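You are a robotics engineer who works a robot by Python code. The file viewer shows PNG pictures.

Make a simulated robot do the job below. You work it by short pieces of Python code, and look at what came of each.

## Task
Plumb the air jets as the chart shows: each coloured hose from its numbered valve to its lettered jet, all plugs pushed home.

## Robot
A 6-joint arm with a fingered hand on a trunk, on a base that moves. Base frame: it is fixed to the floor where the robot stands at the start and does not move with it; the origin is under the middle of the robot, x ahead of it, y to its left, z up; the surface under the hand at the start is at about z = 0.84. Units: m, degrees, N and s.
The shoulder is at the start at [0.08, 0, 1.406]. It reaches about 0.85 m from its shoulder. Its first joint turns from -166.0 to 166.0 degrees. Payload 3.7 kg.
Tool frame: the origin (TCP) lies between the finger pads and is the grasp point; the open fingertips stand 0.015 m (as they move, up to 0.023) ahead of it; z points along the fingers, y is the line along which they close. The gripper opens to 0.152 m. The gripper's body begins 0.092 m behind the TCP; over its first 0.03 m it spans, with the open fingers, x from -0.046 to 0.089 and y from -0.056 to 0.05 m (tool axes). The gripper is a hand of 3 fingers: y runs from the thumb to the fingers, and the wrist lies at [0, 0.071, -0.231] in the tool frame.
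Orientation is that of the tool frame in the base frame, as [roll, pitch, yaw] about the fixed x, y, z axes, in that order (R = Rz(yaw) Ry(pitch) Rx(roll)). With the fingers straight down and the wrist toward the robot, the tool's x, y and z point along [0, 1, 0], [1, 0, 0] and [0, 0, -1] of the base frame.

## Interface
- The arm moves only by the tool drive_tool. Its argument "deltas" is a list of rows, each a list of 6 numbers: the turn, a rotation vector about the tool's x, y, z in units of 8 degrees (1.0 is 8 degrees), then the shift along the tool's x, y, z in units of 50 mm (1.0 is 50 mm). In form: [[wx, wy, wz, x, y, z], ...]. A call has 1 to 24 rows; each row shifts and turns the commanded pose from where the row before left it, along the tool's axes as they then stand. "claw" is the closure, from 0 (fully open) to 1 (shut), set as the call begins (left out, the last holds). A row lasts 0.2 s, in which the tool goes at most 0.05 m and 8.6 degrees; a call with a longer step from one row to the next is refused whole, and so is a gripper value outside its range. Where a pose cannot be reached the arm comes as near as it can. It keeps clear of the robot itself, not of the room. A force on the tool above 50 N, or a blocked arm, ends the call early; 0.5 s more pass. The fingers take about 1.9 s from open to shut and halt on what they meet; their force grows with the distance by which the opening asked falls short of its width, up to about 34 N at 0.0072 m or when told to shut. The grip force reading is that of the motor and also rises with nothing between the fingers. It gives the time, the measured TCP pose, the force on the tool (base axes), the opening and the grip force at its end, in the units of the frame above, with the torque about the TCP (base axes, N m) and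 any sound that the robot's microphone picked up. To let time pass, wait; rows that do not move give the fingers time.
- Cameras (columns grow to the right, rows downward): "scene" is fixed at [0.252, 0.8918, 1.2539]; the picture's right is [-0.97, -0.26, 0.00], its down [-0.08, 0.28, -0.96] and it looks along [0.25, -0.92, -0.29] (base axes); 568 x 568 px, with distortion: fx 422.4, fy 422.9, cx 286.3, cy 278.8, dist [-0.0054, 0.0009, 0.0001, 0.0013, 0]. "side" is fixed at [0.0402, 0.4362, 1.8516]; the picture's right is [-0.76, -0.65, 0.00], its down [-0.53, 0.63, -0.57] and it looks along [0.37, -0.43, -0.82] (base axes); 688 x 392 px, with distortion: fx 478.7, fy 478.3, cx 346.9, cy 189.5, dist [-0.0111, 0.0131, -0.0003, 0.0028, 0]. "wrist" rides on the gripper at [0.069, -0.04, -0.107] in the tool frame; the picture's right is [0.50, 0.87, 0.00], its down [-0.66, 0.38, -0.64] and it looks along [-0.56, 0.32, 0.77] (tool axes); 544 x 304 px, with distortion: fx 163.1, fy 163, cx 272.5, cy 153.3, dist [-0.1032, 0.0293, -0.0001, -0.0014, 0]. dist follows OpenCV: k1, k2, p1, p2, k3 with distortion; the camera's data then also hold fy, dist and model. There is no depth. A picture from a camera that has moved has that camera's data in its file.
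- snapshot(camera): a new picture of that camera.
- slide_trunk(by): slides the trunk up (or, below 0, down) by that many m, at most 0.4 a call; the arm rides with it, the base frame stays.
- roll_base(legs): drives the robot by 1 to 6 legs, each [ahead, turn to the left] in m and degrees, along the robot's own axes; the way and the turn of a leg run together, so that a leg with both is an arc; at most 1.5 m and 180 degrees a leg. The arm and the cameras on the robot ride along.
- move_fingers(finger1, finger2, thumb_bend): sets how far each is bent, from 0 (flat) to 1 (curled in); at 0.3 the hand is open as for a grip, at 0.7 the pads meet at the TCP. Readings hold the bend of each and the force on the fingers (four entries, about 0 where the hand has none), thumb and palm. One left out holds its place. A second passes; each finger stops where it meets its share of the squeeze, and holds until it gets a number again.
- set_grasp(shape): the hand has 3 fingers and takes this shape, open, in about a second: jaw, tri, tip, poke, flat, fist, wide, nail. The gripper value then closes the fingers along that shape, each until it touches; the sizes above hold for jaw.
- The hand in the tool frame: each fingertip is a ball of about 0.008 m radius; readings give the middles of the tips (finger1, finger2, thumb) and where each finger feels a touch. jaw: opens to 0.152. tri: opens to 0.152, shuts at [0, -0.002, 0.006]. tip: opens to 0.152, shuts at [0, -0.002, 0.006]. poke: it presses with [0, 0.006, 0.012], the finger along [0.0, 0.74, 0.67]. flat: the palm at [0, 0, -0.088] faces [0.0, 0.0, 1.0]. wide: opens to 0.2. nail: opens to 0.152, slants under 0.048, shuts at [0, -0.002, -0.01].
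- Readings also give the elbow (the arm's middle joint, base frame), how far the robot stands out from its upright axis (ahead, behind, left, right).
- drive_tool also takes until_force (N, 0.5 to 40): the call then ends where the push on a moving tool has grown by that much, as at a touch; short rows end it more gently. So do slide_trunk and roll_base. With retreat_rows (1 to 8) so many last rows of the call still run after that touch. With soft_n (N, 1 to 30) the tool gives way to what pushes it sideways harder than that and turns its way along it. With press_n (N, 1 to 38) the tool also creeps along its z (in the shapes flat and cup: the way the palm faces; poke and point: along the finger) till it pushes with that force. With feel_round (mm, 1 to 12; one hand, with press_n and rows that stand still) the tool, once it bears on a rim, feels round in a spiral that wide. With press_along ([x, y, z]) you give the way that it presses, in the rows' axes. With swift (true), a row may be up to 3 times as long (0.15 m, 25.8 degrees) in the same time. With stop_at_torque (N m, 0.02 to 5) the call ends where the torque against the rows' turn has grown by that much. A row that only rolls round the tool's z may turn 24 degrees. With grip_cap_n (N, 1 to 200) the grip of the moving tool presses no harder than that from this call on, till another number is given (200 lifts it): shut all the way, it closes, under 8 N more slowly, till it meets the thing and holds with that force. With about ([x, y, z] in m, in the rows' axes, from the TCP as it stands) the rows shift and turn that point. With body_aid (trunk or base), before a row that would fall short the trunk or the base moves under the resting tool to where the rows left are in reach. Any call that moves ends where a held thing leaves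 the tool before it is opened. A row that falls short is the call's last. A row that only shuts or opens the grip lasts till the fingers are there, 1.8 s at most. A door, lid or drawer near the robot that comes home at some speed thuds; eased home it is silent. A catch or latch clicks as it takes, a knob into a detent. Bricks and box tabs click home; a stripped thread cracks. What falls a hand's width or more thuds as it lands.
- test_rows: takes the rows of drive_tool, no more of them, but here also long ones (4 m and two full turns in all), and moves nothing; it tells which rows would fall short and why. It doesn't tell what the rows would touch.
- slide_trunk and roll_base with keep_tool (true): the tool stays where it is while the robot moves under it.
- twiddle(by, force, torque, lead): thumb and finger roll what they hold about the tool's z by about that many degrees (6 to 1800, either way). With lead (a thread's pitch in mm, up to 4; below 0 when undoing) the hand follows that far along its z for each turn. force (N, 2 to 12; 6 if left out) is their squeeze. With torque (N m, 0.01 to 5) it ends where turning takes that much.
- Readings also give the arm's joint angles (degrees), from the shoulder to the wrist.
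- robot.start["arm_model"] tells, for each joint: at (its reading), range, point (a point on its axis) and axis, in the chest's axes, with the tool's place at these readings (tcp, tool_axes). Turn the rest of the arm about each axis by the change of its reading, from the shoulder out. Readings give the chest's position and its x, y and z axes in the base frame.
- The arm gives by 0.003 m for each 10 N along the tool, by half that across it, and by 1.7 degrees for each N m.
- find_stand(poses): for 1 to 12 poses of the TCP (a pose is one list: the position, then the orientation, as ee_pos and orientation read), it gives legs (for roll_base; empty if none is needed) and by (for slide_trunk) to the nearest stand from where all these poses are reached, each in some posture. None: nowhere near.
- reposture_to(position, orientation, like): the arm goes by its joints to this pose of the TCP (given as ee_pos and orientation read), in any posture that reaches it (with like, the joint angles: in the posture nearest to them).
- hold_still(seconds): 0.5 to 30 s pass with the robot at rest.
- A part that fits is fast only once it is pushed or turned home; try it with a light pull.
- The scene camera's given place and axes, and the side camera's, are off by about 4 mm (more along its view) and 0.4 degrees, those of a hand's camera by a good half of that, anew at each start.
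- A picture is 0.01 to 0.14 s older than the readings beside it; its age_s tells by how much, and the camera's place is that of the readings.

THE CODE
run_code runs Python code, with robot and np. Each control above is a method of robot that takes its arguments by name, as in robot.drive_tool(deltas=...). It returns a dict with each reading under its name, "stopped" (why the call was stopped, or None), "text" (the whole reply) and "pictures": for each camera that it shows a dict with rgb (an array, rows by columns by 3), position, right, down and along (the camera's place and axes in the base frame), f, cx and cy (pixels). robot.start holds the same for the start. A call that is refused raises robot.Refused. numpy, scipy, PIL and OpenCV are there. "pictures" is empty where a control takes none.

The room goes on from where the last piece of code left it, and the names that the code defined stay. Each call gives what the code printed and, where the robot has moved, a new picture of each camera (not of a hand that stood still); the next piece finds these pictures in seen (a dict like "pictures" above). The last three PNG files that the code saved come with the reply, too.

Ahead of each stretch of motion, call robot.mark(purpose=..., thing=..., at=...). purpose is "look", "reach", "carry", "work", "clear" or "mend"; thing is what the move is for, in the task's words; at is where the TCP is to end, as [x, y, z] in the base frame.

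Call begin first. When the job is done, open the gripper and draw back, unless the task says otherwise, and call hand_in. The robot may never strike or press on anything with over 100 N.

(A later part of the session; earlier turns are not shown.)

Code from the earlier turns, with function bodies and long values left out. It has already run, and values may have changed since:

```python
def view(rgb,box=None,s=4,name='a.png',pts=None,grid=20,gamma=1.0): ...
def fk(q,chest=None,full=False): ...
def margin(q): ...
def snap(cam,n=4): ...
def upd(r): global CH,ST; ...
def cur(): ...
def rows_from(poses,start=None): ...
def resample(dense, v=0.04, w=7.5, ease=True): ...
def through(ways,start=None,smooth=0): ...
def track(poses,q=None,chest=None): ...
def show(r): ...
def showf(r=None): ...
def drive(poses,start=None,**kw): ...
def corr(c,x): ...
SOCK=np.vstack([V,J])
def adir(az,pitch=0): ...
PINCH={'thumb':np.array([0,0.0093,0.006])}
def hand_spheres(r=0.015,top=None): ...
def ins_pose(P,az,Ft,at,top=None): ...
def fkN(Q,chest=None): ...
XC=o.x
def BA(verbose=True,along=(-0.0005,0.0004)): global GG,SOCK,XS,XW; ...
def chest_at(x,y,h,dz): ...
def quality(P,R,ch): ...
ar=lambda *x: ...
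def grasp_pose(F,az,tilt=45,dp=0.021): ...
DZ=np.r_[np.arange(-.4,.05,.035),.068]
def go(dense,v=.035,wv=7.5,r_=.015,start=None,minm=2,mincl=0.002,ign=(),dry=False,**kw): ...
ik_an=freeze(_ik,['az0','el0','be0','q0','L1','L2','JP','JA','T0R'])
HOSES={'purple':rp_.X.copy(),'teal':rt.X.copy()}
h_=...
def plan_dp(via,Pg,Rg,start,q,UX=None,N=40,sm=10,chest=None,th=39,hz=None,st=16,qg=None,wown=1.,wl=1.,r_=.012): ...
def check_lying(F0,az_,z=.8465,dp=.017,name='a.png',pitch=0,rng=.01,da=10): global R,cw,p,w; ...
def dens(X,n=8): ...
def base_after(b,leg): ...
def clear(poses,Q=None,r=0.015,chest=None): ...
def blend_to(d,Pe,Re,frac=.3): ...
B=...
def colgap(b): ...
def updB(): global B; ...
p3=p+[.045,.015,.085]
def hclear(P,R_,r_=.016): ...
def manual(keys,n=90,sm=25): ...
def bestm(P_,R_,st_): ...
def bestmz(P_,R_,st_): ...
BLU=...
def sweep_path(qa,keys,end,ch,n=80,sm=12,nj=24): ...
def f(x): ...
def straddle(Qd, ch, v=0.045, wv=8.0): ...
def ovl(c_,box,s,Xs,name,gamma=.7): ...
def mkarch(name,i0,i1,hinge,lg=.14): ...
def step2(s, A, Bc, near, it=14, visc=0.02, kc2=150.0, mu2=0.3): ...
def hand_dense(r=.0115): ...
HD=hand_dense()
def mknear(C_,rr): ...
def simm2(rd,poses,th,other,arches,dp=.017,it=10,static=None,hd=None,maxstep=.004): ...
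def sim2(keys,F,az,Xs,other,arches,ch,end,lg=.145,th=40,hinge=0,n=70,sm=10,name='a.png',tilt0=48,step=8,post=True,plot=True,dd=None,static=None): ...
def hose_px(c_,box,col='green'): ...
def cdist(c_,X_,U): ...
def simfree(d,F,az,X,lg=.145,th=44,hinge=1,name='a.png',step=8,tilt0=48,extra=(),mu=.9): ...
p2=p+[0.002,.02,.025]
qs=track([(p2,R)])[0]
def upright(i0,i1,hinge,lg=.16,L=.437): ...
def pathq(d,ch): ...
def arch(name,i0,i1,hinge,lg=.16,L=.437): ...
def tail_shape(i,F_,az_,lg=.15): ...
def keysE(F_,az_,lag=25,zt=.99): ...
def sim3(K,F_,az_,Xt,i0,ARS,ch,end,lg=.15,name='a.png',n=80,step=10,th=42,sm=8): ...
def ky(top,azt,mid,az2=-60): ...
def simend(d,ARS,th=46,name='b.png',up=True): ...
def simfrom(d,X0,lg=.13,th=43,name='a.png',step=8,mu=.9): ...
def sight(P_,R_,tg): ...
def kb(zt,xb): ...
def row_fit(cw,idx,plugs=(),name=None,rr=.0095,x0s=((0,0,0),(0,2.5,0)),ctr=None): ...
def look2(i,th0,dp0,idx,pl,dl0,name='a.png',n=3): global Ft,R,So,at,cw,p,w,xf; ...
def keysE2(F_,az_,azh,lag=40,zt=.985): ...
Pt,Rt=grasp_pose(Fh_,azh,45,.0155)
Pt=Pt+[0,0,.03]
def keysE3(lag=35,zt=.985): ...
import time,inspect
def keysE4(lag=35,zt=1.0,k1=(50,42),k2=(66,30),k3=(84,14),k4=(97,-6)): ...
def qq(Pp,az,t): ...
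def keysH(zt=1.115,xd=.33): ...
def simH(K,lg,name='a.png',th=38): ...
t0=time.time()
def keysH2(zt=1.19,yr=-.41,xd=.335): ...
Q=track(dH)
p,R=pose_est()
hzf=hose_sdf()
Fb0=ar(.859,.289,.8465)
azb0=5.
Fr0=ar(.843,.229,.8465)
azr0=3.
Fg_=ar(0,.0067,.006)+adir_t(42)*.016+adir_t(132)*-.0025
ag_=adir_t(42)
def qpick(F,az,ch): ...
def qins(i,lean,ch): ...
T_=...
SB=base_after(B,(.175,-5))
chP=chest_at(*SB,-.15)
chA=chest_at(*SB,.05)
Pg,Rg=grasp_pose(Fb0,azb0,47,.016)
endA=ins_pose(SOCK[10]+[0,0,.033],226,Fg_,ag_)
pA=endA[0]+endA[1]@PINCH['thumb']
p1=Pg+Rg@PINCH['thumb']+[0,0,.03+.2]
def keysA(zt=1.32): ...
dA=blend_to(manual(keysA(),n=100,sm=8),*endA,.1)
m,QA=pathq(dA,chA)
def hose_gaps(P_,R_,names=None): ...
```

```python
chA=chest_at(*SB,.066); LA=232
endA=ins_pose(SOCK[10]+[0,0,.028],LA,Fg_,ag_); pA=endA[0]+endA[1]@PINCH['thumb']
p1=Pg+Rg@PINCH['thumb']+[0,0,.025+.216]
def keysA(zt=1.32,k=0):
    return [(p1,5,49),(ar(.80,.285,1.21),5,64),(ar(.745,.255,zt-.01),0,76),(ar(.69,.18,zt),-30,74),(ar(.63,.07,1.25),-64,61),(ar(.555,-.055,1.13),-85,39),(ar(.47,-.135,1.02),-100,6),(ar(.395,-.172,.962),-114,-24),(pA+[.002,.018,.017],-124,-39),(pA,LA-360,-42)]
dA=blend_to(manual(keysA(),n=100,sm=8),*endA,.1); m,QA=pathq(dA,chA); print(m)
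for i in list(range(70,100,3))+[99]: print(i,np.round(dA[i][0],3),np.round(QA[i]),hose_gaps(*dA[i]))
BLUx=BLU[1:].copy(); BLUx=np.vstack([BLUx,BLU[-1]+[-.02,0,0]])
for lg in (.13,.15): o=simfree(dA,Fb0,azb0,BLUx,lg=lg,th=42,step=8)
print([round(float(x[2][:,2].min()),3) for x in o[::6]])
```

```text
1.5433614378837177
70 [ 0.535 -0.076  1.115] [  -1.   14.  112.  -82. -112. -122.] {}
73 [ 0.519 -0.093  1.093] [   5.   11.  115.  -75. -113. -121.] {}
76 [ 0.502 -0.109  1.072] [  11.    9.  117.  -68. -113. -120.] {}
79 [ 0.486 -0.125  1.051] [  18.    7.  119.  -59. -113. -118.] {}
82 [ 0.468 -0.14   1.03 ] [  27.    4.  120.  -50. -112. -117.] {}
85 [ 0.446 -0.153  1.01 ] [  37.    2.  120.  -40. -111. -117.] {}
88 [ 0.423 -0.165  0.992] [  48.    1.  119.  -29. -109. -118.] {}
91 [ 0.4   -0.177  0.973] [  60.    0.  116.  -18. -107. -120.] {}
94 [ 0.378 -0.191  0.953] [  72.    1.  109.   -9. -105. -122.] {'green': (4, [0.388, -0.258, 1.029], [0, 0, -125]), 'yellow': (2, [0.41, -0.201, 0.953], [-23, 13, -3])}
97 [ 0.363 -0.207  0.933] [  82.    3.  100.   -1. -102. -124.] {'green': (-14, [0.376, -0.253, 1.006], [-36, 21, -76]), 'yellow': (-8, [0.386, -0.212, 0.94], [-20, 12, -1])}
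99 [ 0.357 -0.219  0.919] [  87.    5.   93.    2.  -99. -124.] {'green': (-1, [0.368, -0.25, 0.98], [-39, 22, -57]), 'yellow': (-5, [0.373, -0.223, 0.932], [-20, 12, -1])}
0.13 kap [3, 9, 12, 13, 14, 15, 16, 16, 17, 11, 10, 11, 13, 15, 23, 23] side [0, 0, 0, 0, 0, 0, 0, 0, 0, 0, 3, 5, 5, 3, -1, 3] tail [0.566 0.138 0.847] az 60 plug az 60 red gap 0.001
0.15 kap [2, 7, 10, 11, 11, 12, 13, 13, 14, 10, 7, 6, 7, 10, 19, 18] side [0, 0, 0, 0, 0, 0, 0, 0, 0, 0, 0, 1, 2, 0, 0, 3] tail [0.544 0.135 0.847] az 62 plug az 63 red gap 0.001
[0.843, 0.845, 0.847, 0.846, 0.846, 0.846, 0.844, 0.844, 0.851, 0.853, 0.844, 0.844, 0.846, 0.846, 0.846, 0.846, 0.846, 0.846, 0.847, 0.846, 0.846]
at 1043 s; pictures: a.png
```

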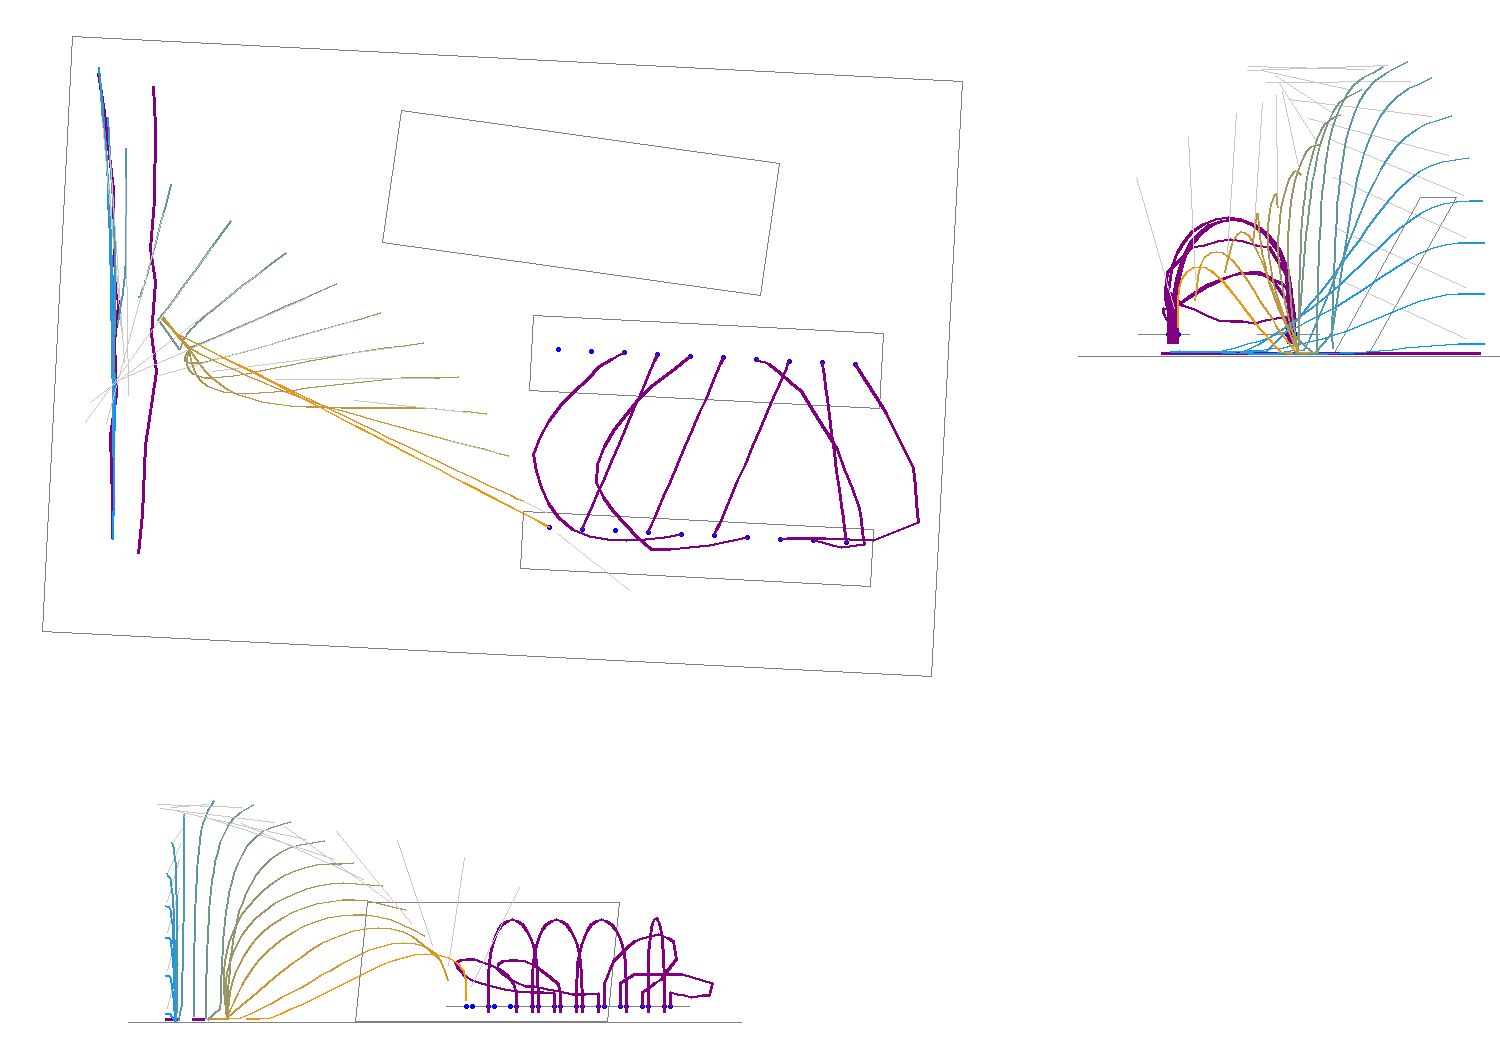

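```python
def keysA(zt=1.345,a5=-80,a6=-98):
    return [(p1,5,49),(ar(.81,.287,1.22),5,64),(ar(.765,.26,zt-.008),0,77),(ar(.715,.175,zt),-28,75),(ar(.655,.06,1.26),-60,62),(ar(.565,-.055,1.125),a5,40),(ar(.465,-.125,1.01),a6,5),(ar(.382,-.158,.962),-116,-27),(pA+[-.012,.02,.02],-126,-40),(pA,LA-360,-42)]
for a5,a6 in ((-80,-98),(-74,-94),(-70,-90)):
    dA=blend_to(manual(keysA(a5=a5,a6=a6),n=110,sm=8),*endA,.1); m,QA=pathq(dA,chA); print(a5,m,np.argmin([margin(x) for x in QA]))
dA=blend_to(manual(keysA(a5=-74,a6=-94),n=110,sm=8),*endA,.1); m,QA=pathq(dA,chA)
for i in list(range(96,110,1)): print(i,np.round(dA[i][0],3),np.round(QA[i]),hose_gaps(*dA[i]))
for lg in (.13,.15): o=simfree(dA,Fb0,azb0,BLUx,lg=lg,th=42,step=8)
print([np.round(x[2][-1],3).tolist() for x in o[36:90:4]])
```

```text
-80 3.340518149529018 85
-74 5.827484888442896 95
-70 6.651148915439791 97
96 [ 0.417 -0.152  0.989] [  47.   -1.  121.  -28. -109. -119.] {}
97 [ 0.409 -0.155  0.984] [  51.   -2.  121.  -24. -109. -119.] {}
98 [ 0.401 -0.159  0.979] [  56.   -2.  120.  -21. -109. -119.] {}
99 [ 0.392 -0.162  0.974] [  60.   -2.  119.  -18. -108. -120.] {}
100 [ 0.385 -0.167  0.969] [  64.   -2.  117.  -15. -108. -121.] {}
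101 [ 0.377 -0.171  0.964] [  68.   -2.  115.  -12. -107. -121.] {}
102 [ 0.37  -0.176  0.959] [  72.   -2.  113.   -9. -107. -122.] {}
103 [ 0.364 -0.182  0.954] [  76.   -1.  111.   -7. -106. -123.] {}
104 [ 0.359 -0.188  0.949] [  79.   -0.  108.   -4. -105. -124.] {}
105 [ 0.355 -0.194  0.943] [  82.    1.  106.   -3. -104. -124.] {'green': (3, [0.378, -0.254, 1.011], [-36, 21, -76]), 'yellow': (6, [0.39, -0.209, 0.942], [-23, 13, -3])}
106 [ 0.353 -0.201  0.938] [  84.    2.  103.   -1. -103. -125.] {'green': (-3, [0.374, -0.252, 1.001], [-37, 21, -69]), 'yellow': (1, [0.386, -0.212, 0.94], [-23, 13, -3])}
107 [ 0.353 -0.207  0.932] [  85.    3.  100.    0. -102. -125.] {'green': (-11, [0.371, -0.251, 0.993], [-38, 22, -61]), 'yellow': (-4, [0.381, -0.217, 0.936], [-23, 13, -3])}
108 [ 0.354 -0.213  0.926] [  86.    4.   97.    1. -101. -124.] {'green': (-9, [0.37, -0.25, 0.988], [-38, 22, -61]), 'yellow': (-10, [0.377, -0.219, 0.934], [-20, 12, -1])}
109 [ 0.357 -0.219  0.919] [  87.    5.   93.    2.  -99. -124.] {'green': (-1, [0.368, -0.25, 0.98], [-39, 22, -57]), 'yellow': (-5, [0.373, -0.223, 0.932], [-20, 12, -1])}
0.13 kap [3, 9, 12, 13, 14, 15, 16, 16, 17, 18, 11, 10, 11, 13, 14, 19, 23] side [0, 0, 0, 0, 0, 0, 0, 0, 0, 0, 0, 3, 5, 5, 5, -2, 1] tail [0.584 0.127 0.847] az 57 plug az 56 red gap 0.001
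0.15 kap [2, 7, 10, 11, 11, 12, 12, 13, 14, 14, 9, 6, 7, 7, 9, 18, 19] side [0, 0, 0, 0, 0, 0, 0, 0, 0, 0, 0, 1, 2, 3, 1, -1, 2] tail [0.558 0.127 0.847] az 60 plug az 59 red gap 0.002
[[0.565, 0.275, 0.844], [0.602, 0.274, 0.844], [0.669, 0.265, 0.848], [0.661, 0.256, 0.871], [0.644, 0.243, 0.877], [0.629, 0.228, 0.879], [0.617, 0.214, 0.869], [0.608, 0.2, 0.851], [0.606, 0.196, 0.844], [0.606, 0.196, 0.844], [0.61, 0.192, 0.846], [0.61, 0.192, 0.847], [0.61, 0.192, 0.847], [0.611, 0.192, 0.847]]
at 1043 s; pictures: a.png
```

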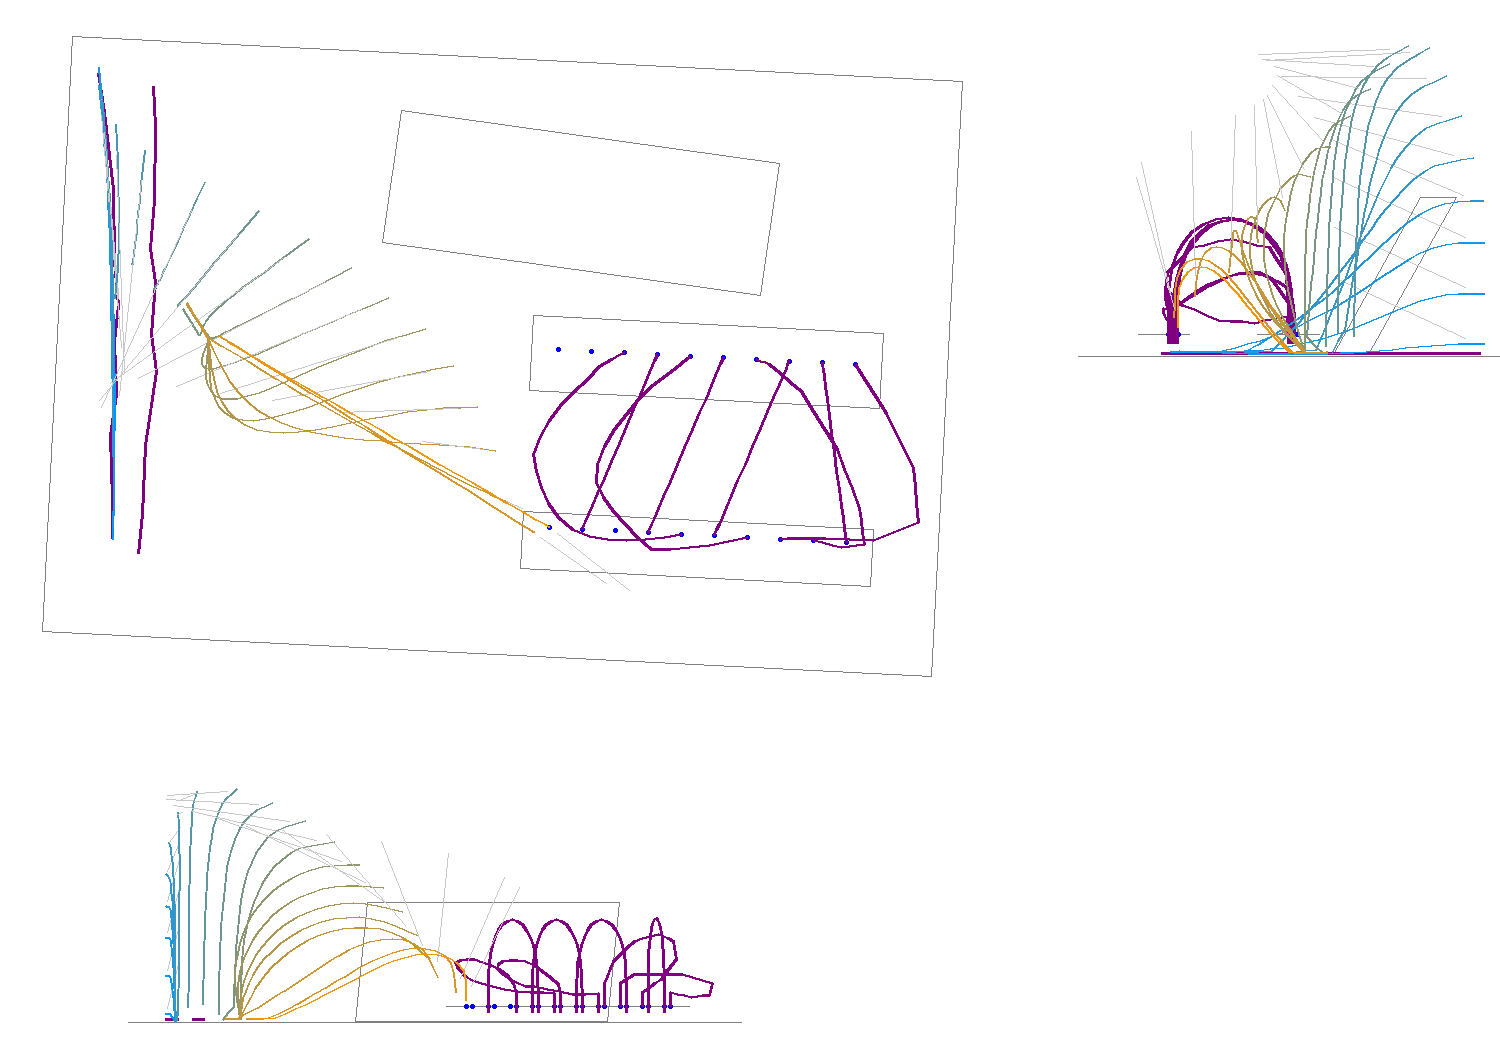

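```python
LA=190
endA=ins_pose(SOCK[10]+[0,0,.028],LA,Fg_,ag_); pA=endA[0]+endA[1]@PINCH['thumb']
def keysA(zt=1.345):
    return [(p1,5,49),(ar(.815,.287,1.22),4,63),(ar(.79,.26,zt-.008),-4,74),(ar(.755,.165,zt),-32,72),(ar(.69,.05,1.26),-62,59),(ar(.585,-.055,1.125),-80,37),(ar(.475,-.125,1.01),-106,3),(ar(.39,-.165,.962),-138,-27),(pA+[-.003,.016,.02],-160,-39),(pA,LA-360,-42)]
dA=blend_to(manual(keysA(),n=110,sm=8),*endA,.1); m,QA=pathq(dA,chA); print(m,np.round([margin(x) for x in QA[::5]]),clear(dA,QA,.016,chA),len(resample(dA,.045,8.2)))
for i in list(range(100,110,1)): print(i,np.round(dA[i][0],3),np.round(QA[i]),hose_gaps(*dA[i]))
for lg in (.13,.15): o=simfree(dA,Fb0,azb0,BLUx,lg=lg,th=42,step=8)
print([np.round(x[2][-1],3).tolist() for x in o[36:90:4]])
print(bestmz(*grasp_pose(ar(.635,.13,.8465),51,47,.016),SB))
```

```text
-1.8725392841590036 [52. 65. 60. 55. 52. 49. 48. 47. 46. 37. 29. 23. 19. 15. 11.  6.  2. -1. -1. -1.  2.  8.] {'jet': (0.0351, 109, 0), 'plugs': (0.0113, 109, 4)} 33
100 [ 0.386 -0.172  0.966] [  67.   -4.  118.  -15. -113. -100.] {}
101 [ 0.379 -0.176  0.962] [  70.   -4.  117.  -13. -112.  -99.] {}
102 [ 0.373 -0.18   0.958] [  74.   -5.  116.  -10. -110.  -98.] {}
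103 [ 0.368 -0.184  0.953] [  77.   -5.  116.   -8. -109.  -97.] {}
104 [ 0.363 -0.188  0.949] [  80.   -6.  115.   -6. -108.  -96.] {'yellow': (6, [0.39, -0.209, 0.942], [-20, 12, -1])}
105 [ 0.359 -0.193  0.944] [  83.   -6.  114.   -4. -107.  -95.] {'green': (4, [0.37, -0.251, 0.991], [-40, 23, -46]), 'yellow': (5, [0.386, -0.212, 0.94], [-20, 12, -1])}
106 [ 0.356 -0.197  0.939] [  86.   -7.  112.   -2. -105.  -93.] {'green': (-1, [0.369, -0.25, 0.983], [-42, 24, -38]), 'yellow': (2, [0.381, -0.217, 0.936], [-17, 10, 1])}
107 [ 0.354 -0.202  0.933] [  88.   -7.  111.   -1. -104.  -91.] {'green': (-6, [0.367, -0.249, 0.975], [-42, 24, -34]), 'yellow': (-1, [0.375, -0.221, 0.933], [-17, 10, 1])}
108 [ 0.353 -0.207  0.926] [  90.   -8.  109.    1. -102.  -89.] {'green': (-7, [0.365, -0.248, 0.964], [-40, 23, -31]), 'yellow': (-5, [0.37, -0.227, 0.93], [-20, 12, -1])}
109 [ 0.353 -0.212  0.919] [ 91.  -8. 108.   2. -99. -86.] {'green': (-8, [0.363, -0.248, 0.948], [-34, 20, -22]), 'yellow': (-9, [0.365, -0.232, 0.927], [-20, 12, -1])}
0.13 kap [3, 9, 12, 13, 14, 16, 16, 17, 17, 18, 11, 10, 12, 13, 14, 23, 19] side [0, 0, 0, 0, 0, 0, 0, 0, 0, 0, 0, 3, 5, 6, 5, 3, 14] tail [0.61  0.108 0.847] az 52 plug az 53 red gap 0.001
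0.15 kap [2, 7, 10, 11, 12, 13, 13, 13, 14, 15, 9, 7, 7, 7, 9, 18, 14] side [0, 0, 0, 0, 0, 0, 0, 0, 0, 0, 0, 1, 2, 2, 0, 3, 12] tail [0.587 0.109 0.847] az 55 plug az 56 red gap 0.001
[[0.585, 0.276, 0.844], [0.626, 0.275, 0.844], [0.688, 0.269, 0.858], [0.68, 0.258, 0.876], [0.671, 0.241, 0.881], [0.663, 0.223, 0.881], [0.654, 0.208, 0.867], [0.644, 0.192, 0.849], [0.642, 0.188, 0.844], [0.642, 0.188, 0.844], [0.643, 0.189, 0.847], [0.643, 0.189, 0.847], [0.643, 0.189, 0.847], [0.643, 0.189, 0.847]]
 37[-0.15,+0.07]
at 1043 s; pictures: a.png
```

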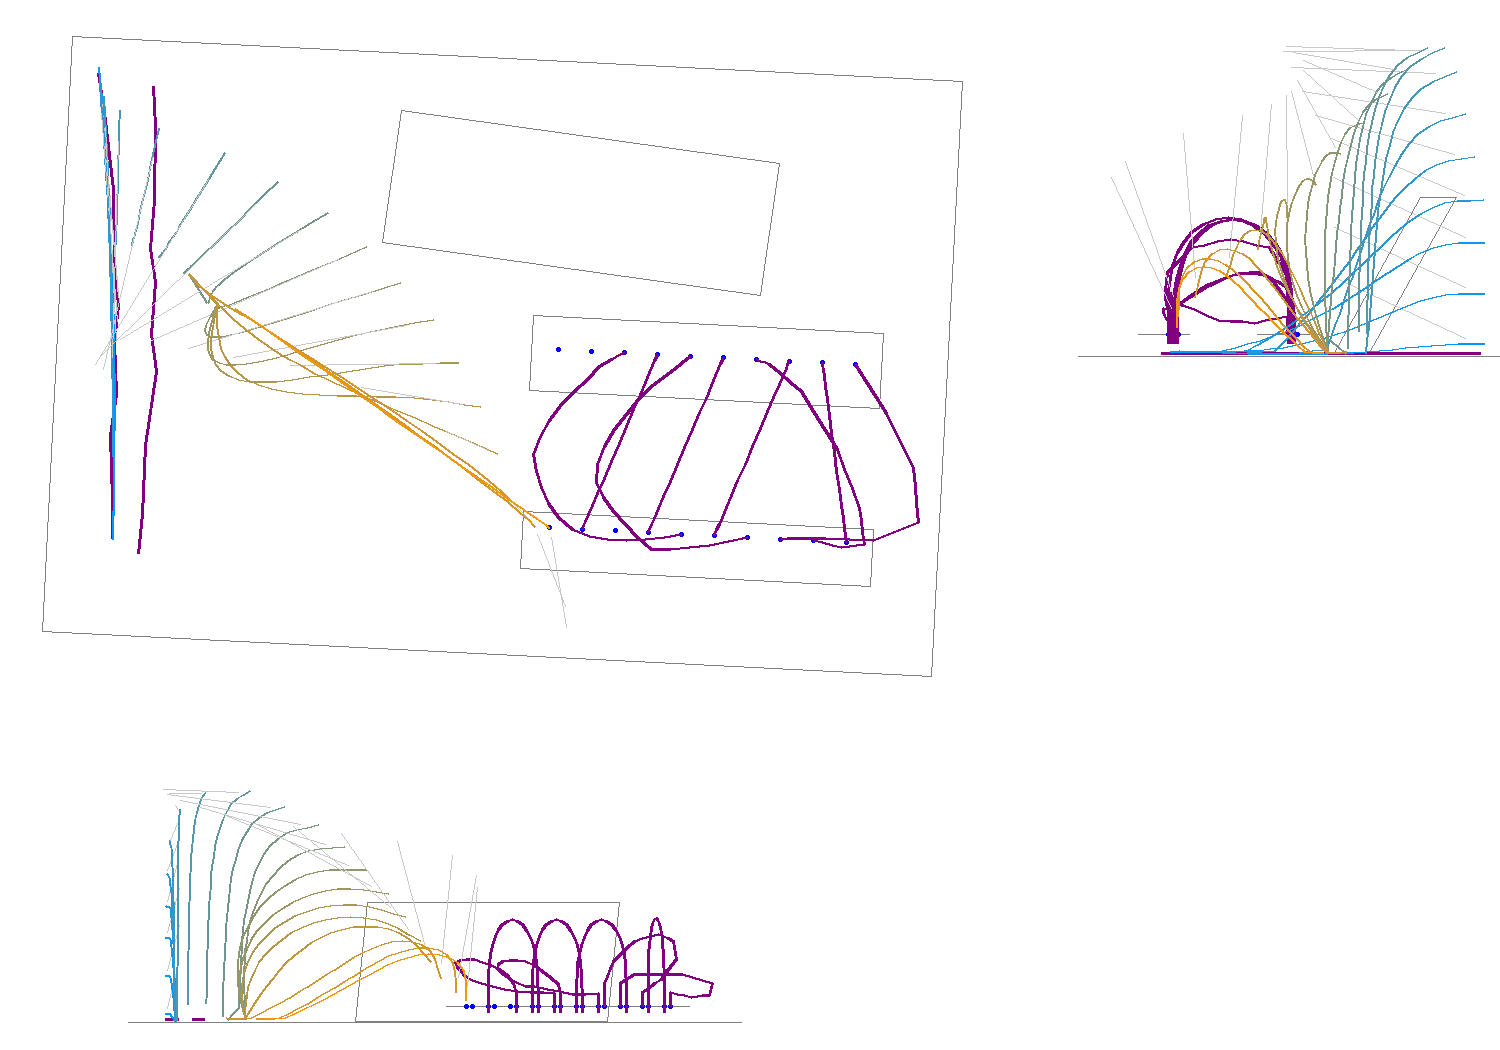

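```python
def keysA(zt=1.345):
    return [(p1,5,49),(ar(.815,.287,1.22),4,63),(ar(.79,.26,zt-.008),-4,74),(ar(.755,.165,zt),-32,72),(ar(.69,.05,1.26),-60,58),(ar(.585,-.055,1.125),-73,34),(ar(.475,-.125,1.005),-94,-2),(ar(.39,-.165,.955),-130,-32),(pA+[-.003,.016,.018],-158,-41),(pA,LA-360,-42)]
dA=blend_to(manual(keysA(),n=110,sm=8),*endA,.1); m,QA=pathq(dA,chA); print(m,np.round([margin(x) for x in QA[::5]]))
chP=chest_at(*SB,-.15); Ph=Pg+[0,0,.05]
qh=min(ik_an(Ph,Rg,chP),key=lambda q:np.abs(q-[-16,39,47,-91,-25,-88]).sum()); print(np.round(qh))
Pt,Rt,_=fk(qh,None,True); print(Pt)
p,R=cur(); h_=adir(229); p2=p+h_*.022+[0,0,.014]; p3=p+h_*.045+[0,0,.045]
for P_ in (p,p2,p3): print(hose_gaps(P_,R),{k:v for k,v in clear([(P_,R)],None,.016).items()})
qs=track([(p2,R),(p3,R)])[-1]
t0=time.time(); dT=plan_dp([ar(.30,-.33,1.02),ar(.33,-.17,1.09),ar(.5,.05,1.11)],Pt,Rt,(p3,R),qs,None,N=32,qg=qh,hz=hzf,r_=.018)[0]; print(time.time()-t0)
dT=through([(p2,R),(p3,R)],smooth=2)+dT[1:]; Q=track(dT)
for i in range(0,len(dT),3): print(i,np.round(dT[i][0],3),np.round(Q[i]),hose_gaps(*dT[i]))
go(dT,dry=True,ign=('plugs','jet'),v=.045,wv=8);
```

```text
3.763873289879882 [52. 65. 59. 55. 52. 49. 48. 47. 45. 36. 29. 24. 20. 17. 14.  9.  6.  6.  4.  4.  7. 10.]
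[ -16.   38.   60.  -67.  -28. -114.]
Traceback (most recent call last):
  File "code588", line 6, in <module>
    Pt,Rt,_=fk(qh,None,True); print(Pt)
    ^^^^^^^
ValueError: too many values to unpack (expected 3)
at 1043 s; pictures: none, as the robot has not moved
```

```python
Pt,Rt,_=fkN(qh[None],None); Pt,Rt=Pt[0],Rt[0]; print(Pt)
p,R=cur(); h_=adir(229); p2=p+h_*.022+[0,0,.014]; p3=p+h_*.045+[0,0,.045]
for P_ in (p,p2,p3): print(hose_gaps(P_,R),{k:v for k,v in clear([(P_,R)],None,.016).items()})
qs=track([(p2,R),(p3,R)])[-1]
t0=time.time(); dT=plan_dp([ar(.30,-.33,1.02),ar(.33,-.17,1.09),ar(.5,.05,1.11)],Pt,Rt,(p3,R),qs,None,N=32,qg=qh,hz=hzf,r_=.018)[0]; print(time.time()-t0)
dT=through([(p2,R),(p3,R)],smooth=2)+dT[1:]; Q=track(dT)
for i in range(0,len(dT),3): print(i,np.round(dT[i][0],3),np.round(Q[i]),hose_gaps(*dT[i]))
go(dT,dry=True,ign=('plugs','jet'),v=.045,wv=8);
```

```text
[0.6472 0.2986 1.1247]
{'purple': (-4, [0.358, -0.395, 0.948], [-39, 22, -57]), 'white': (-10, [0.342, -0.372, 0.906], [0, 5, -24]), 'yellow': (-2, [0.357, -0.357, 0.885], [10, 6, 7])} {'table': (0.0378, 0, 0), 'jet': (0.0024, 0, 0), 'plugs': (-0.003, 0, 0)}
{'purple': (-9, [0.356, -0.394, 0.921], [-26, 15, -9]), 'white': (-4, [0.343, -0.383, 0.903], [-10, 6, 7])} {'table': (0.0518, 0, 0), 'jet': (0.0164, 0, 0), 'plugs': (-0.0051, 0, 4)}
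{} {'jet': (0.0474, 0, 0), 'plugs': (0.0193, 0, 4)}
dp cost 26.1
14.621714353561401
0 [ 0.351 -0.364  0.888] [  78.   36.   37.    3.  -70. -106.] {'purple': (-4, [0.358, -0.395, 0.948], [-39, 22, -57]), 'white': (-10, [0.342, -0.372, 0.906], [0, 5, -24]), 'yellow': (-2, [0.357, -0.357, 0.885], [10, 6, 7])}
3 [ 0.342 -0.374  0.896] [  79.   36.   39.    3.  -72. -107.] {'purple': (-3, [0.356, -0.394, 0.926], [-32, 19, -19]), 'white': (-1, [0.341, -0.356, 0.91], [20, 12, -1]), 'yellow': (4, [0.357, -0.357, 0.893], [10, 6, 7])}
6 [ 0.334 -0.384  0.906] [  81.   36.   41.    3.  -74. -108.] {'purple': (-11, [0.356, -0.394, 0.918], [-23, 13, -3]), 'white': (-5, [0.343, -0.383, 0.903], [-10, 6, 7])}
9 [ 0.328 -0.391  0.919] [  82.   35.   45.    3.  -78. -109.] {'purple': (-2, [0.357, -0.394, 0.931], [-23, 13, -3]), 'white': (6, [0.344, -0.39, 0.902], [-10, 6, 7])}
12 [ 0.321 -0.398  0.932] [  83.   35.   48.    3.  -81. -110.] {}
15 [ 0.318 -0.389  0.945] [  83.   32.   56.    4.  -85. -112.] {}
18 [ 0.315 -0.379  0.958] [  83.   30.   64.    5.  -89. -114.] {}
21 [ 0.312 -0.369  0.97 ] [  83.   27.   71.    5.  -92. -116.] {}
24 [ 0.309 -0.359  0.983] [  82.   25.   78.    6.  -95. -118.] {}
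27 [ 0.306 -0.349  0.995] [  82.   23.   84.    6.  -97. -119.] {}
30 [ 0.303 -0.339  1.007] [  82.   21.   90.    7.  -99. -121.] {}
33 [ 0.302 -0.328  1.018] [  81.   19.   95.    7. -101. -122.] {}
36 [ 0.303 -0.315  1.026] [  80.   17.  100.    7. -102. -123.] {}
39 [ 0.306 -0.301  1.033] [  79.   15.  105.    8. -102. -123.] {}
42 [ 0.308 -0.286  1.039] [  77.   13.  109.    8. -103. -124.] {}
45 [ 0.311 -0.271  1.046] [  76.   11.  113.    8. -103. -124.] {}
48 [ 0.314 -0.257  1.052] [  74.    9.  117.    8. -103. -124.] {}
51 [ 0.316 -0.242  1.058] [  72.    7.  121.    7. -103. -124.] {}
54 [ 0.319 -0.227  1.065] [  70.    5.  124.    7. -102. -125.] {}
57 [ 0.322 -0.213  1.071] [  68.    4.  128.    7. -102. -125.] {}
60 [ 0.325 -0.198  1.078] [  65.    2.  131.    6. -102. -125.] {}
63 [ 0.328 -0.184  1.084] [  63.    1.  134.    5. -101. -125.] {}
66 [ 0.333 -0.17   1.088] [  60.   -0.  136.    5. -100. -124.] {}
69 [ 0.341 -0.156  1.091] [  56.   -1.  137.    3.  -98. -124.] {}
72 [ 0.35  -0.144  1.092] [  53.   -1.  137.    2.  -96. -124.] {}
75 [ 0.36  -0.131  1.094] [  49.   -2.  137.    0.  -94. -123.] {}
78 [ 0.37  -0.118  1.095] [  45.   -2.  137.   -2.  -92. -123.] {}
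81 [ 0.38  -0.105  1.096] [  42.   -2.  137.   -3.  -90. -122.] {}
84 [ 0.39  -0.092  1.097] [  38.   -2.  137.   -5.  -87. -122.] {}
87 [ 0.4   -0.08   1.098] [  35.   -2.  136.   -7.  -85. -121.] {}
90 [ 0.41  -0.067  1.099] [  31.   -2.  136.  -10.  -83. -121.] {}
93 [ 0.42  -0.054  1.101] [  28.   -2.  135.  -12.  -81. -120.] {}
96 [ 0.429 -0.041  1.102] [  24.   -1.  133.  -14.  -79. -120.] {}
99 [ 0.439 -0.028  1.103] [  21.   -1.  132.  -16.  -77. -120.] {}
102 [ 0.449 -0.016  1.104] [  18.    0.  131.  -18.  -75. -119.] {}
105 [ 0.459 -0.003  1.105] [  15.    1.  129.  -21.  -73. -119.] {}
108 [0.469 0.01  1.106] [  13.    2.  127.  -23.  -71. -119.] {}
111 [0.479 0.023 1.108] [  10.    3.  125.  -25.  -69. -119.] {}
114 [0.489 0.035 1.109] [   8.    4.  123.  -27.  -67. -119.] {}
117 [0.498 0.049 1.11 ] [   6.    5.  121.  -29.  -65. -119.] {}
120 [0.507 0.062 1.111] [   3.    6.  119.  -31.  -63. -119.] {}
123 [0.515 0.076 1.112] [   1.    8.  117.  -34.  -61. -118.] {}
126 [0.524 0.09  1.112] [  -1.    9.  114.  -36.  -59. -118.] {}
129 [0.532 0.104 1.113] [  -2.   10.  112.  -38.  -58. -118.] {}
132 [0.54  0.118 1.114] [  -4.   12.  109.  -40.  -56. -118.] {}
135 [0.548 0.132 1.115] [  -6.   13.  106.  -42.  -54. -118.] {}
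138 [0.557 0.145 1.116] [  -7.   15.  104.  -44.  -52. -118.] {}
141 [0.565 0.159 1.116] [  -8.   16.  100.  -46.  -50. -118.] {}
144 [0.573 0.173 1.117] [ -10.   18.   97.  -48.  -48. -118.] {}
147 [0.581 0.187 1.118] [ -11.   20.   94.  -50.  -46. -118.] {}
150 [0.589 0.201 1.119] [ -12.   22.   90.  -52.  -44. -118.] {}
153 [0.598 0.215 1.12 ] [ -13.   24.   87.  -54.  -42. -118.] {}
156 [0.606 0.229 1.121] [ -13.   26.   83.  -56.  -40. -117.] {}
159 [0.614 0.243 1.121] [ -14.   28.   79.  -58.  -37. -117.] {}
162 [0.622 0.257 1.122] [ -15.   30.   75.  -60.  -35. -116.] {}
165 [0.631 0.271 1.123] [ -15.   33.   70.  -62.  -33. -116.] {}
168 [0.639 0.285 1.124] [ -16.   35.   65.  -64.  -30. -115.] {}
171 [0.647 0.299 1.125] [ -16.   38.   60.  -67.  -28. -114.] {}
rows 22 margin 9.5 step 20.9 q3min 39 {'table': (0.0496, 0, 0), 'jet': (0.0143, 0, 0), 'plugs': (-0.0035, 0, 5)} qend [ -16.   38.   60.  -67.  -28. -114.]
at 1043 s; pictures: scene, wrist, side
```

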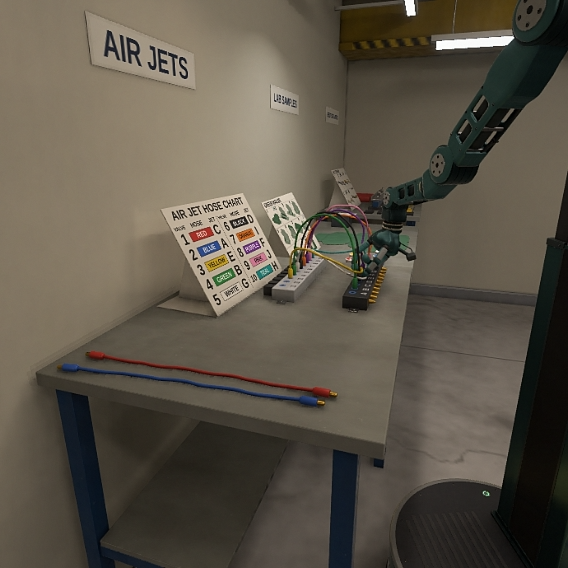

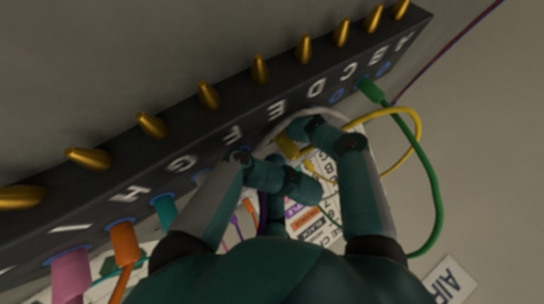

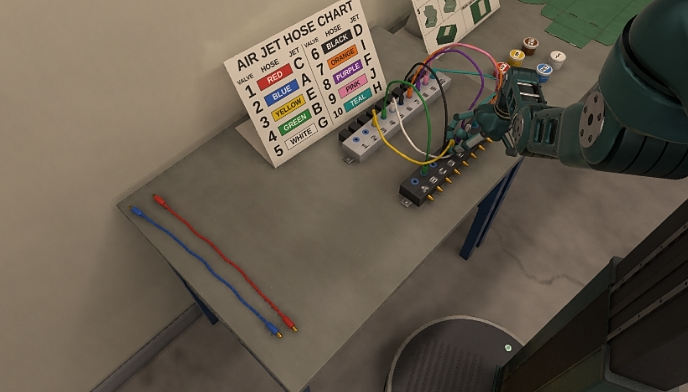

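```python
p,R=cur(); p2=p+[-.003,0,.026]; p3=ar(.322,-.368,.958)
k=[i for i in range(len(dT)) if dT[i][0][2]>.975][0]
dT2=through([(p2,R),(p3,dT[k-4][1]),dT[k]],smooth=3)+dT[k+1:]
for x in dT2[:k+10:2]: print(np.round(x[0],3),hose_gaps(*x))
robot.mark(purpose='clear',thing='draw back from the yellow plug',at=[float(v) for v in dT2[-1][0]])
ps=resample(dT2[:6],.013,8)+resample(dT2[5:],.042,8); Q=track(ps); print(len(ps),min(margin(x) for x in Q),np.abs(np.diff(Q,axis=0)).max(),clear(ps,Q,.016))
print(robot.test_rows(deltas=rows_from(ps)[:24])['text'][:200])
r=drive(ps)
if not r['stopped']:
    robot.mark(purpose='reach',thing='blue hose, far plug',at=[float(v) for v in Pg])
    r=upd(robot.roll_base(legs=[[.175,-5]])); show(r); updB(); showf()
a=snap('scene',6); b=snap('side',6); w=snap('wrist',6); cs=corr(b,XS); cc=corr(a,XC)
view(a['rgb'],(250,190,420,320),s=7,name='a.png',gamma=.7); view(b['rgb'],(330,60,510,220),s=7,name='b.png',gamma=.7)
```

```text
[ 0.351 -0.364  0.888] {'purple': (-4, [0.358, -0.395, 0.948], [-39, 22, -57]), 'white': (-10, [0.342, -0.372, 0.906], [0, 5, -24]), 'yellow': (-2, [0.357, -0.357, 0.885], [10, 6, 7])}
[ 0.35  -0.364  0.898] {'purple': (-6, [0.36, -0.396, 0.956], [-39, 23, -53]), 'white': (-7, [0.34, -0.343, 0.913], [24, 14, -6]), 'yellow': (-1, [0.357, -0.357, 0.895], [10, 6, 7])}
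[ 0.348 -0.365  0.908] {'purple': (-8, [0.361, -0.396, 0.964], [-40, 23, -50]), 'white': (-10, [0.34, -0.346, 0.913], [17, 10, 1]), 'yellow': (-3, [0.355, -0.35, 0.905], [10, 6, 7])}
[ 0.345 -0.365  0.918] {'purple': (-10, [0.362, -0.397, 0.972], [-40, 23, -46]), 'white': (-5, [0.34, -0.351, 0.911], [10, 6, 7]), 'yellow': (4, [0.355, -0.348, 0.905], [10, 6, 7])}
[ 0.34  -0.366  0.927] {'purple': (-12, [0.363, -0.397, 0.974], [-42, 24, -38]), 'white': (2, [0.34, -0.348, 0.912], [10, 6, 7])}
[ 0.335 -0.366  0.936] {'purple': (-8, [0.364, -0.398, 0.98], [-42, 24, -34])}
[ 0.33  -0.367  0.945] {'purple': (-1, [0.366, -0.399, 0.987], [-42, 24, -34])}
[ 0.325 -0.367  0.954] {'purple': (6, [0.367, -0.399, 0.99], [-40, 23, -31])}
[ 0.319 -0.366  0.963] {}
[ 0.313 -0.364  0.973] {}
[ 0.309 -0.359  0.983] {}
[ 0.307 -0.353  0.991] {}
[ 0.305 -0.346  0.999] {}
[ 0.303 -0.339  1.007] {}
[ 0.302 -0.332  1.014] {}
[ 0.302 -0.324  1.021] {}
[ 0.303 -0.315  1.026] {}
24 9.527031359842454 15.61444709805518 {'table': (0.0507, 0, 0), 'jet': (0.0153, 0, 0), 'plugs': (-0.002, 0, 4)}
every row is in reach
fingertips at the last pose, as now bent (base frame): [[0.651, 0.28, 1.116], [0.642, 0.315, 1.118], [0.601, 0.289, 1.133]]
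t 1047.9 stop None pos [0.6482, 0.2986, 1.1298] rpy [-132.9, -0.1, -80.4] F [0.7, -0.3, 0.5] w 0.0377 ff 0.1 q [-16.2, 38.8, 0.0, 60.4, -66.5, -28.5, -115.1] chest [-0.0507, -0.0582, 1.473]
t 1050.0 stop None pos [0.8472, 0.2865, 1.1293] rpy [-132.9, 0.0, -85.4] F [-0.8, 0.5, -0.3] w 0.0377 ff 0.1 q [-16.2, 38.8, 0.0, 60.3, -66.5, -28.5, -115.0] chest [0.118, -0.007, 1.4732]
base [ 0.118 -0.007 14.377]
bend [0.64, 0.64, 1.0] forces [0.0, 0.1, 0.0, 0.1, 0.0, 0.0] tips [[0.0172, 0.0101, 0.0058], [-0.0174, 0.0106, 0.0053], [0.0008, 0.0301, -0.0399]] {}
at 1050 s; pictures: scene, wrist, side, a.png, b.png
```

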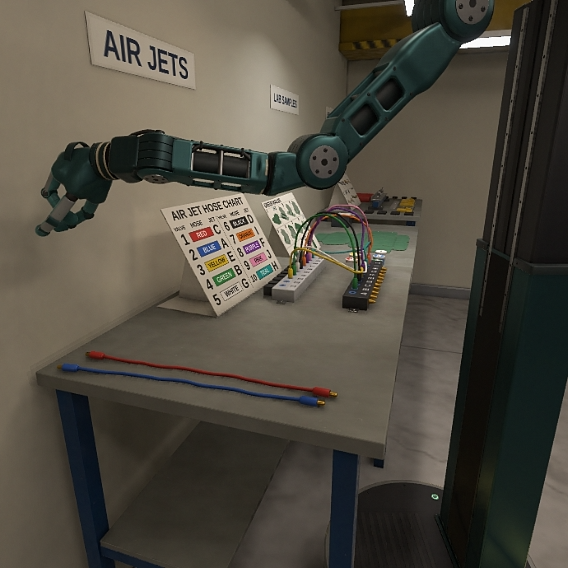

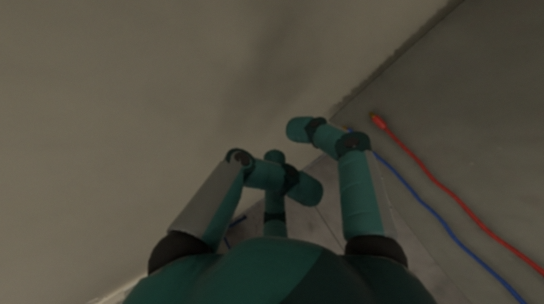

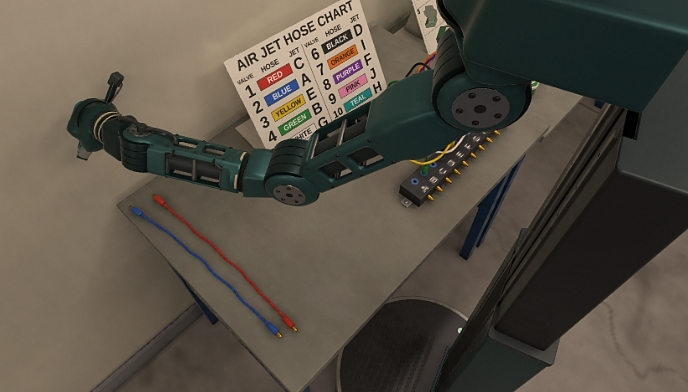

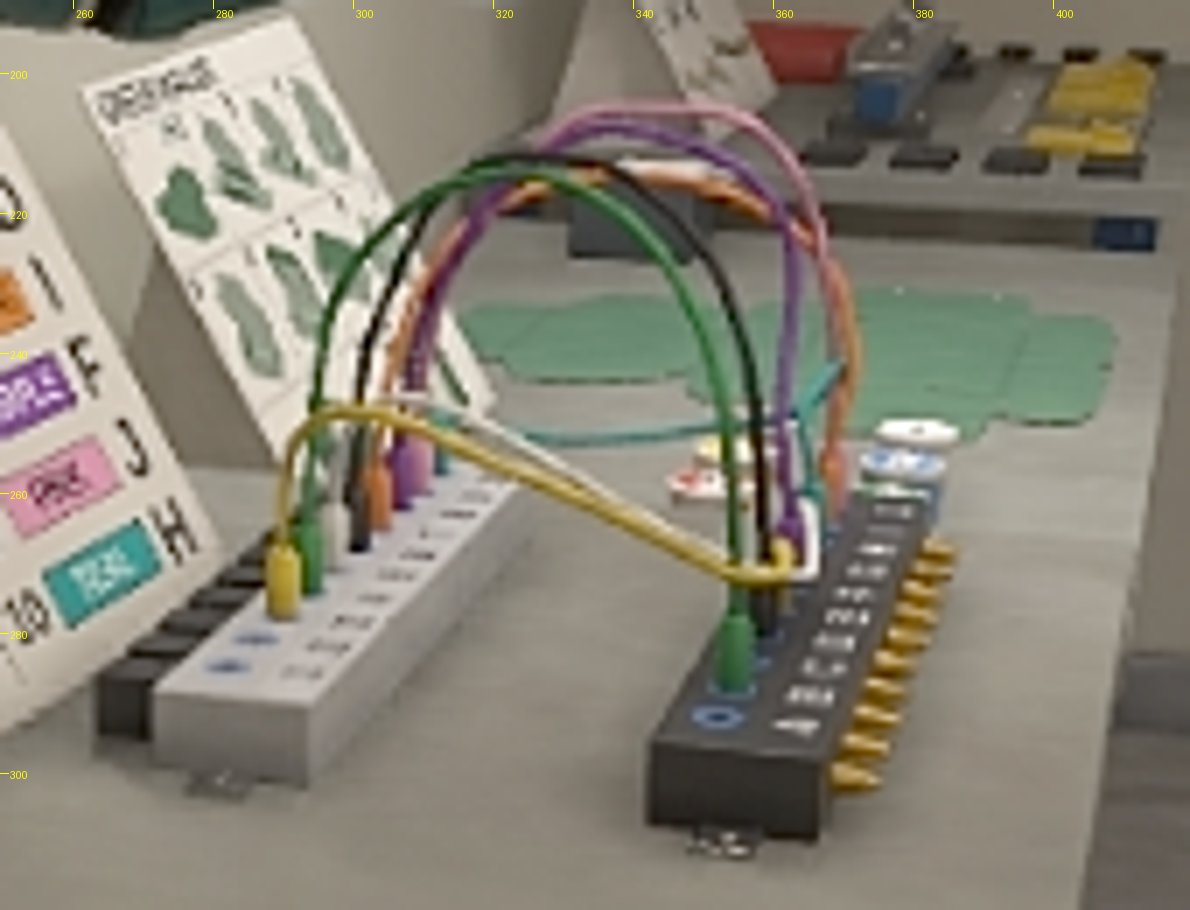

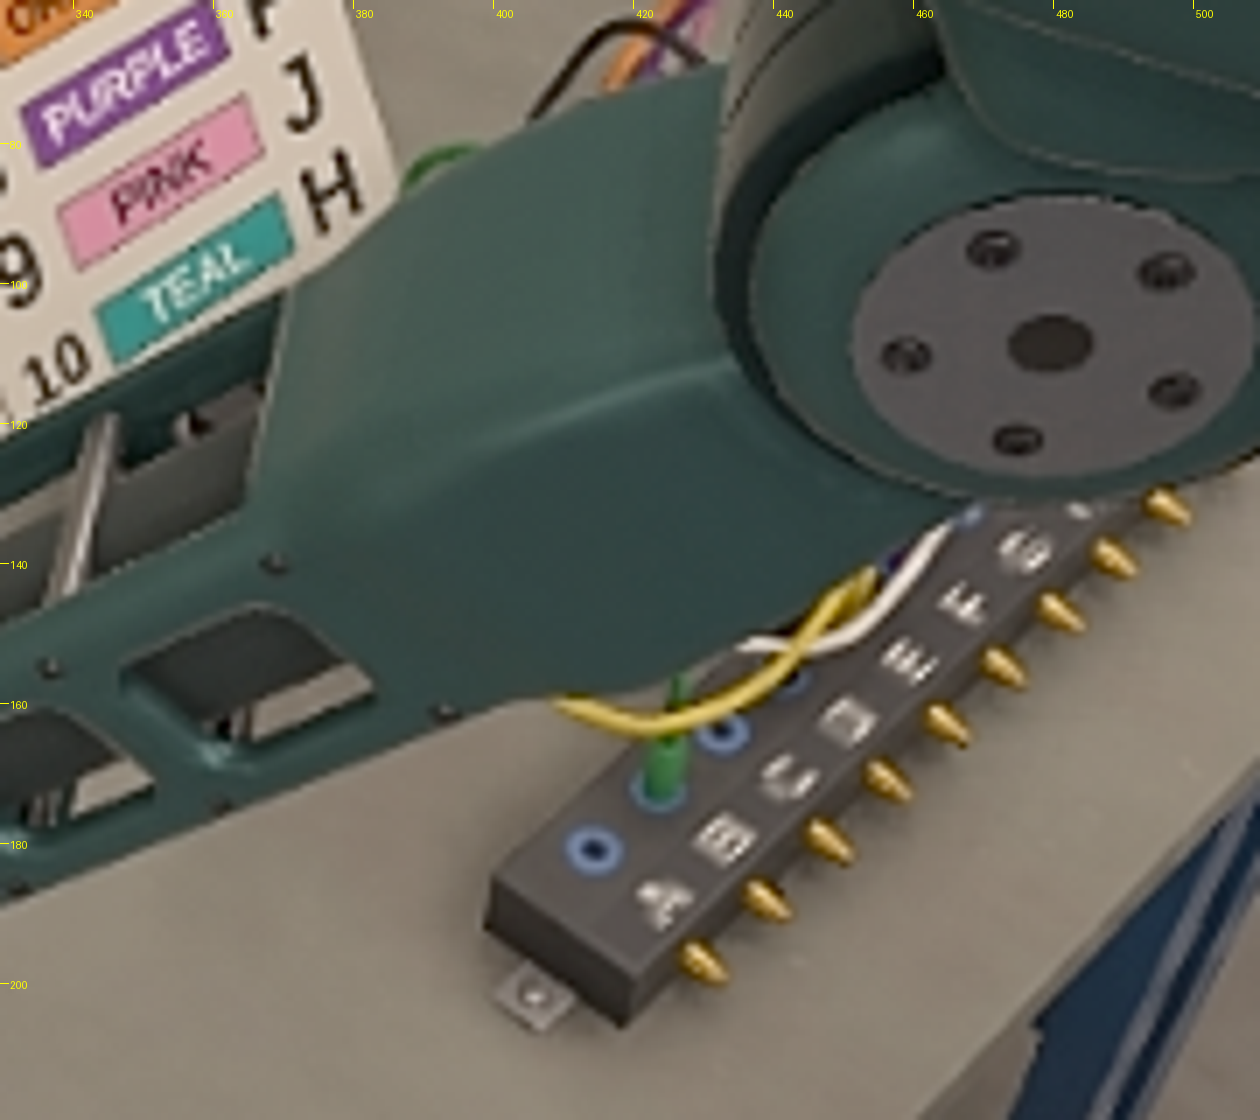

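```python
r=upd(robot.slide_trunk(by=-.21)); show(r)
Fb,azb=check_lying(Fb0,azb0,rng=.012,da=8)
print(bestmz(*grasp_pose(Fb,azb,47,.016),B)); print([np.round(q) for q in ik_an(*grasp_pose(Fb,azb,47,.016),None)])
```

```text
t 1053.2 stop None pos [0.8463, 0.2858, 0.9203] rpy [-132.9, 0.0, -85.4] F [0.4, -0.6, 0.6] w 0.0375 ff 0.1 q [-16.2, 38.7, 0.0, 60.1, -67.0, -28.4, -114.5] chest [0.1175, -0.0068, 1.2645]
plug [0.8502 0.299  0.8465] az 16.0 score 0.38 | hand az 4.6; tips behind front 10.3, side -10.7, above axis 62.6 mm
 33[-0.22,-0.08]
[array([-13.,  35.,  53.,  98.,  11.,  83.]), array([-13.,  35.,  53., -82., -11., -97.])]
at 1053 s; pictures: scene, wrist, side, a.png
```

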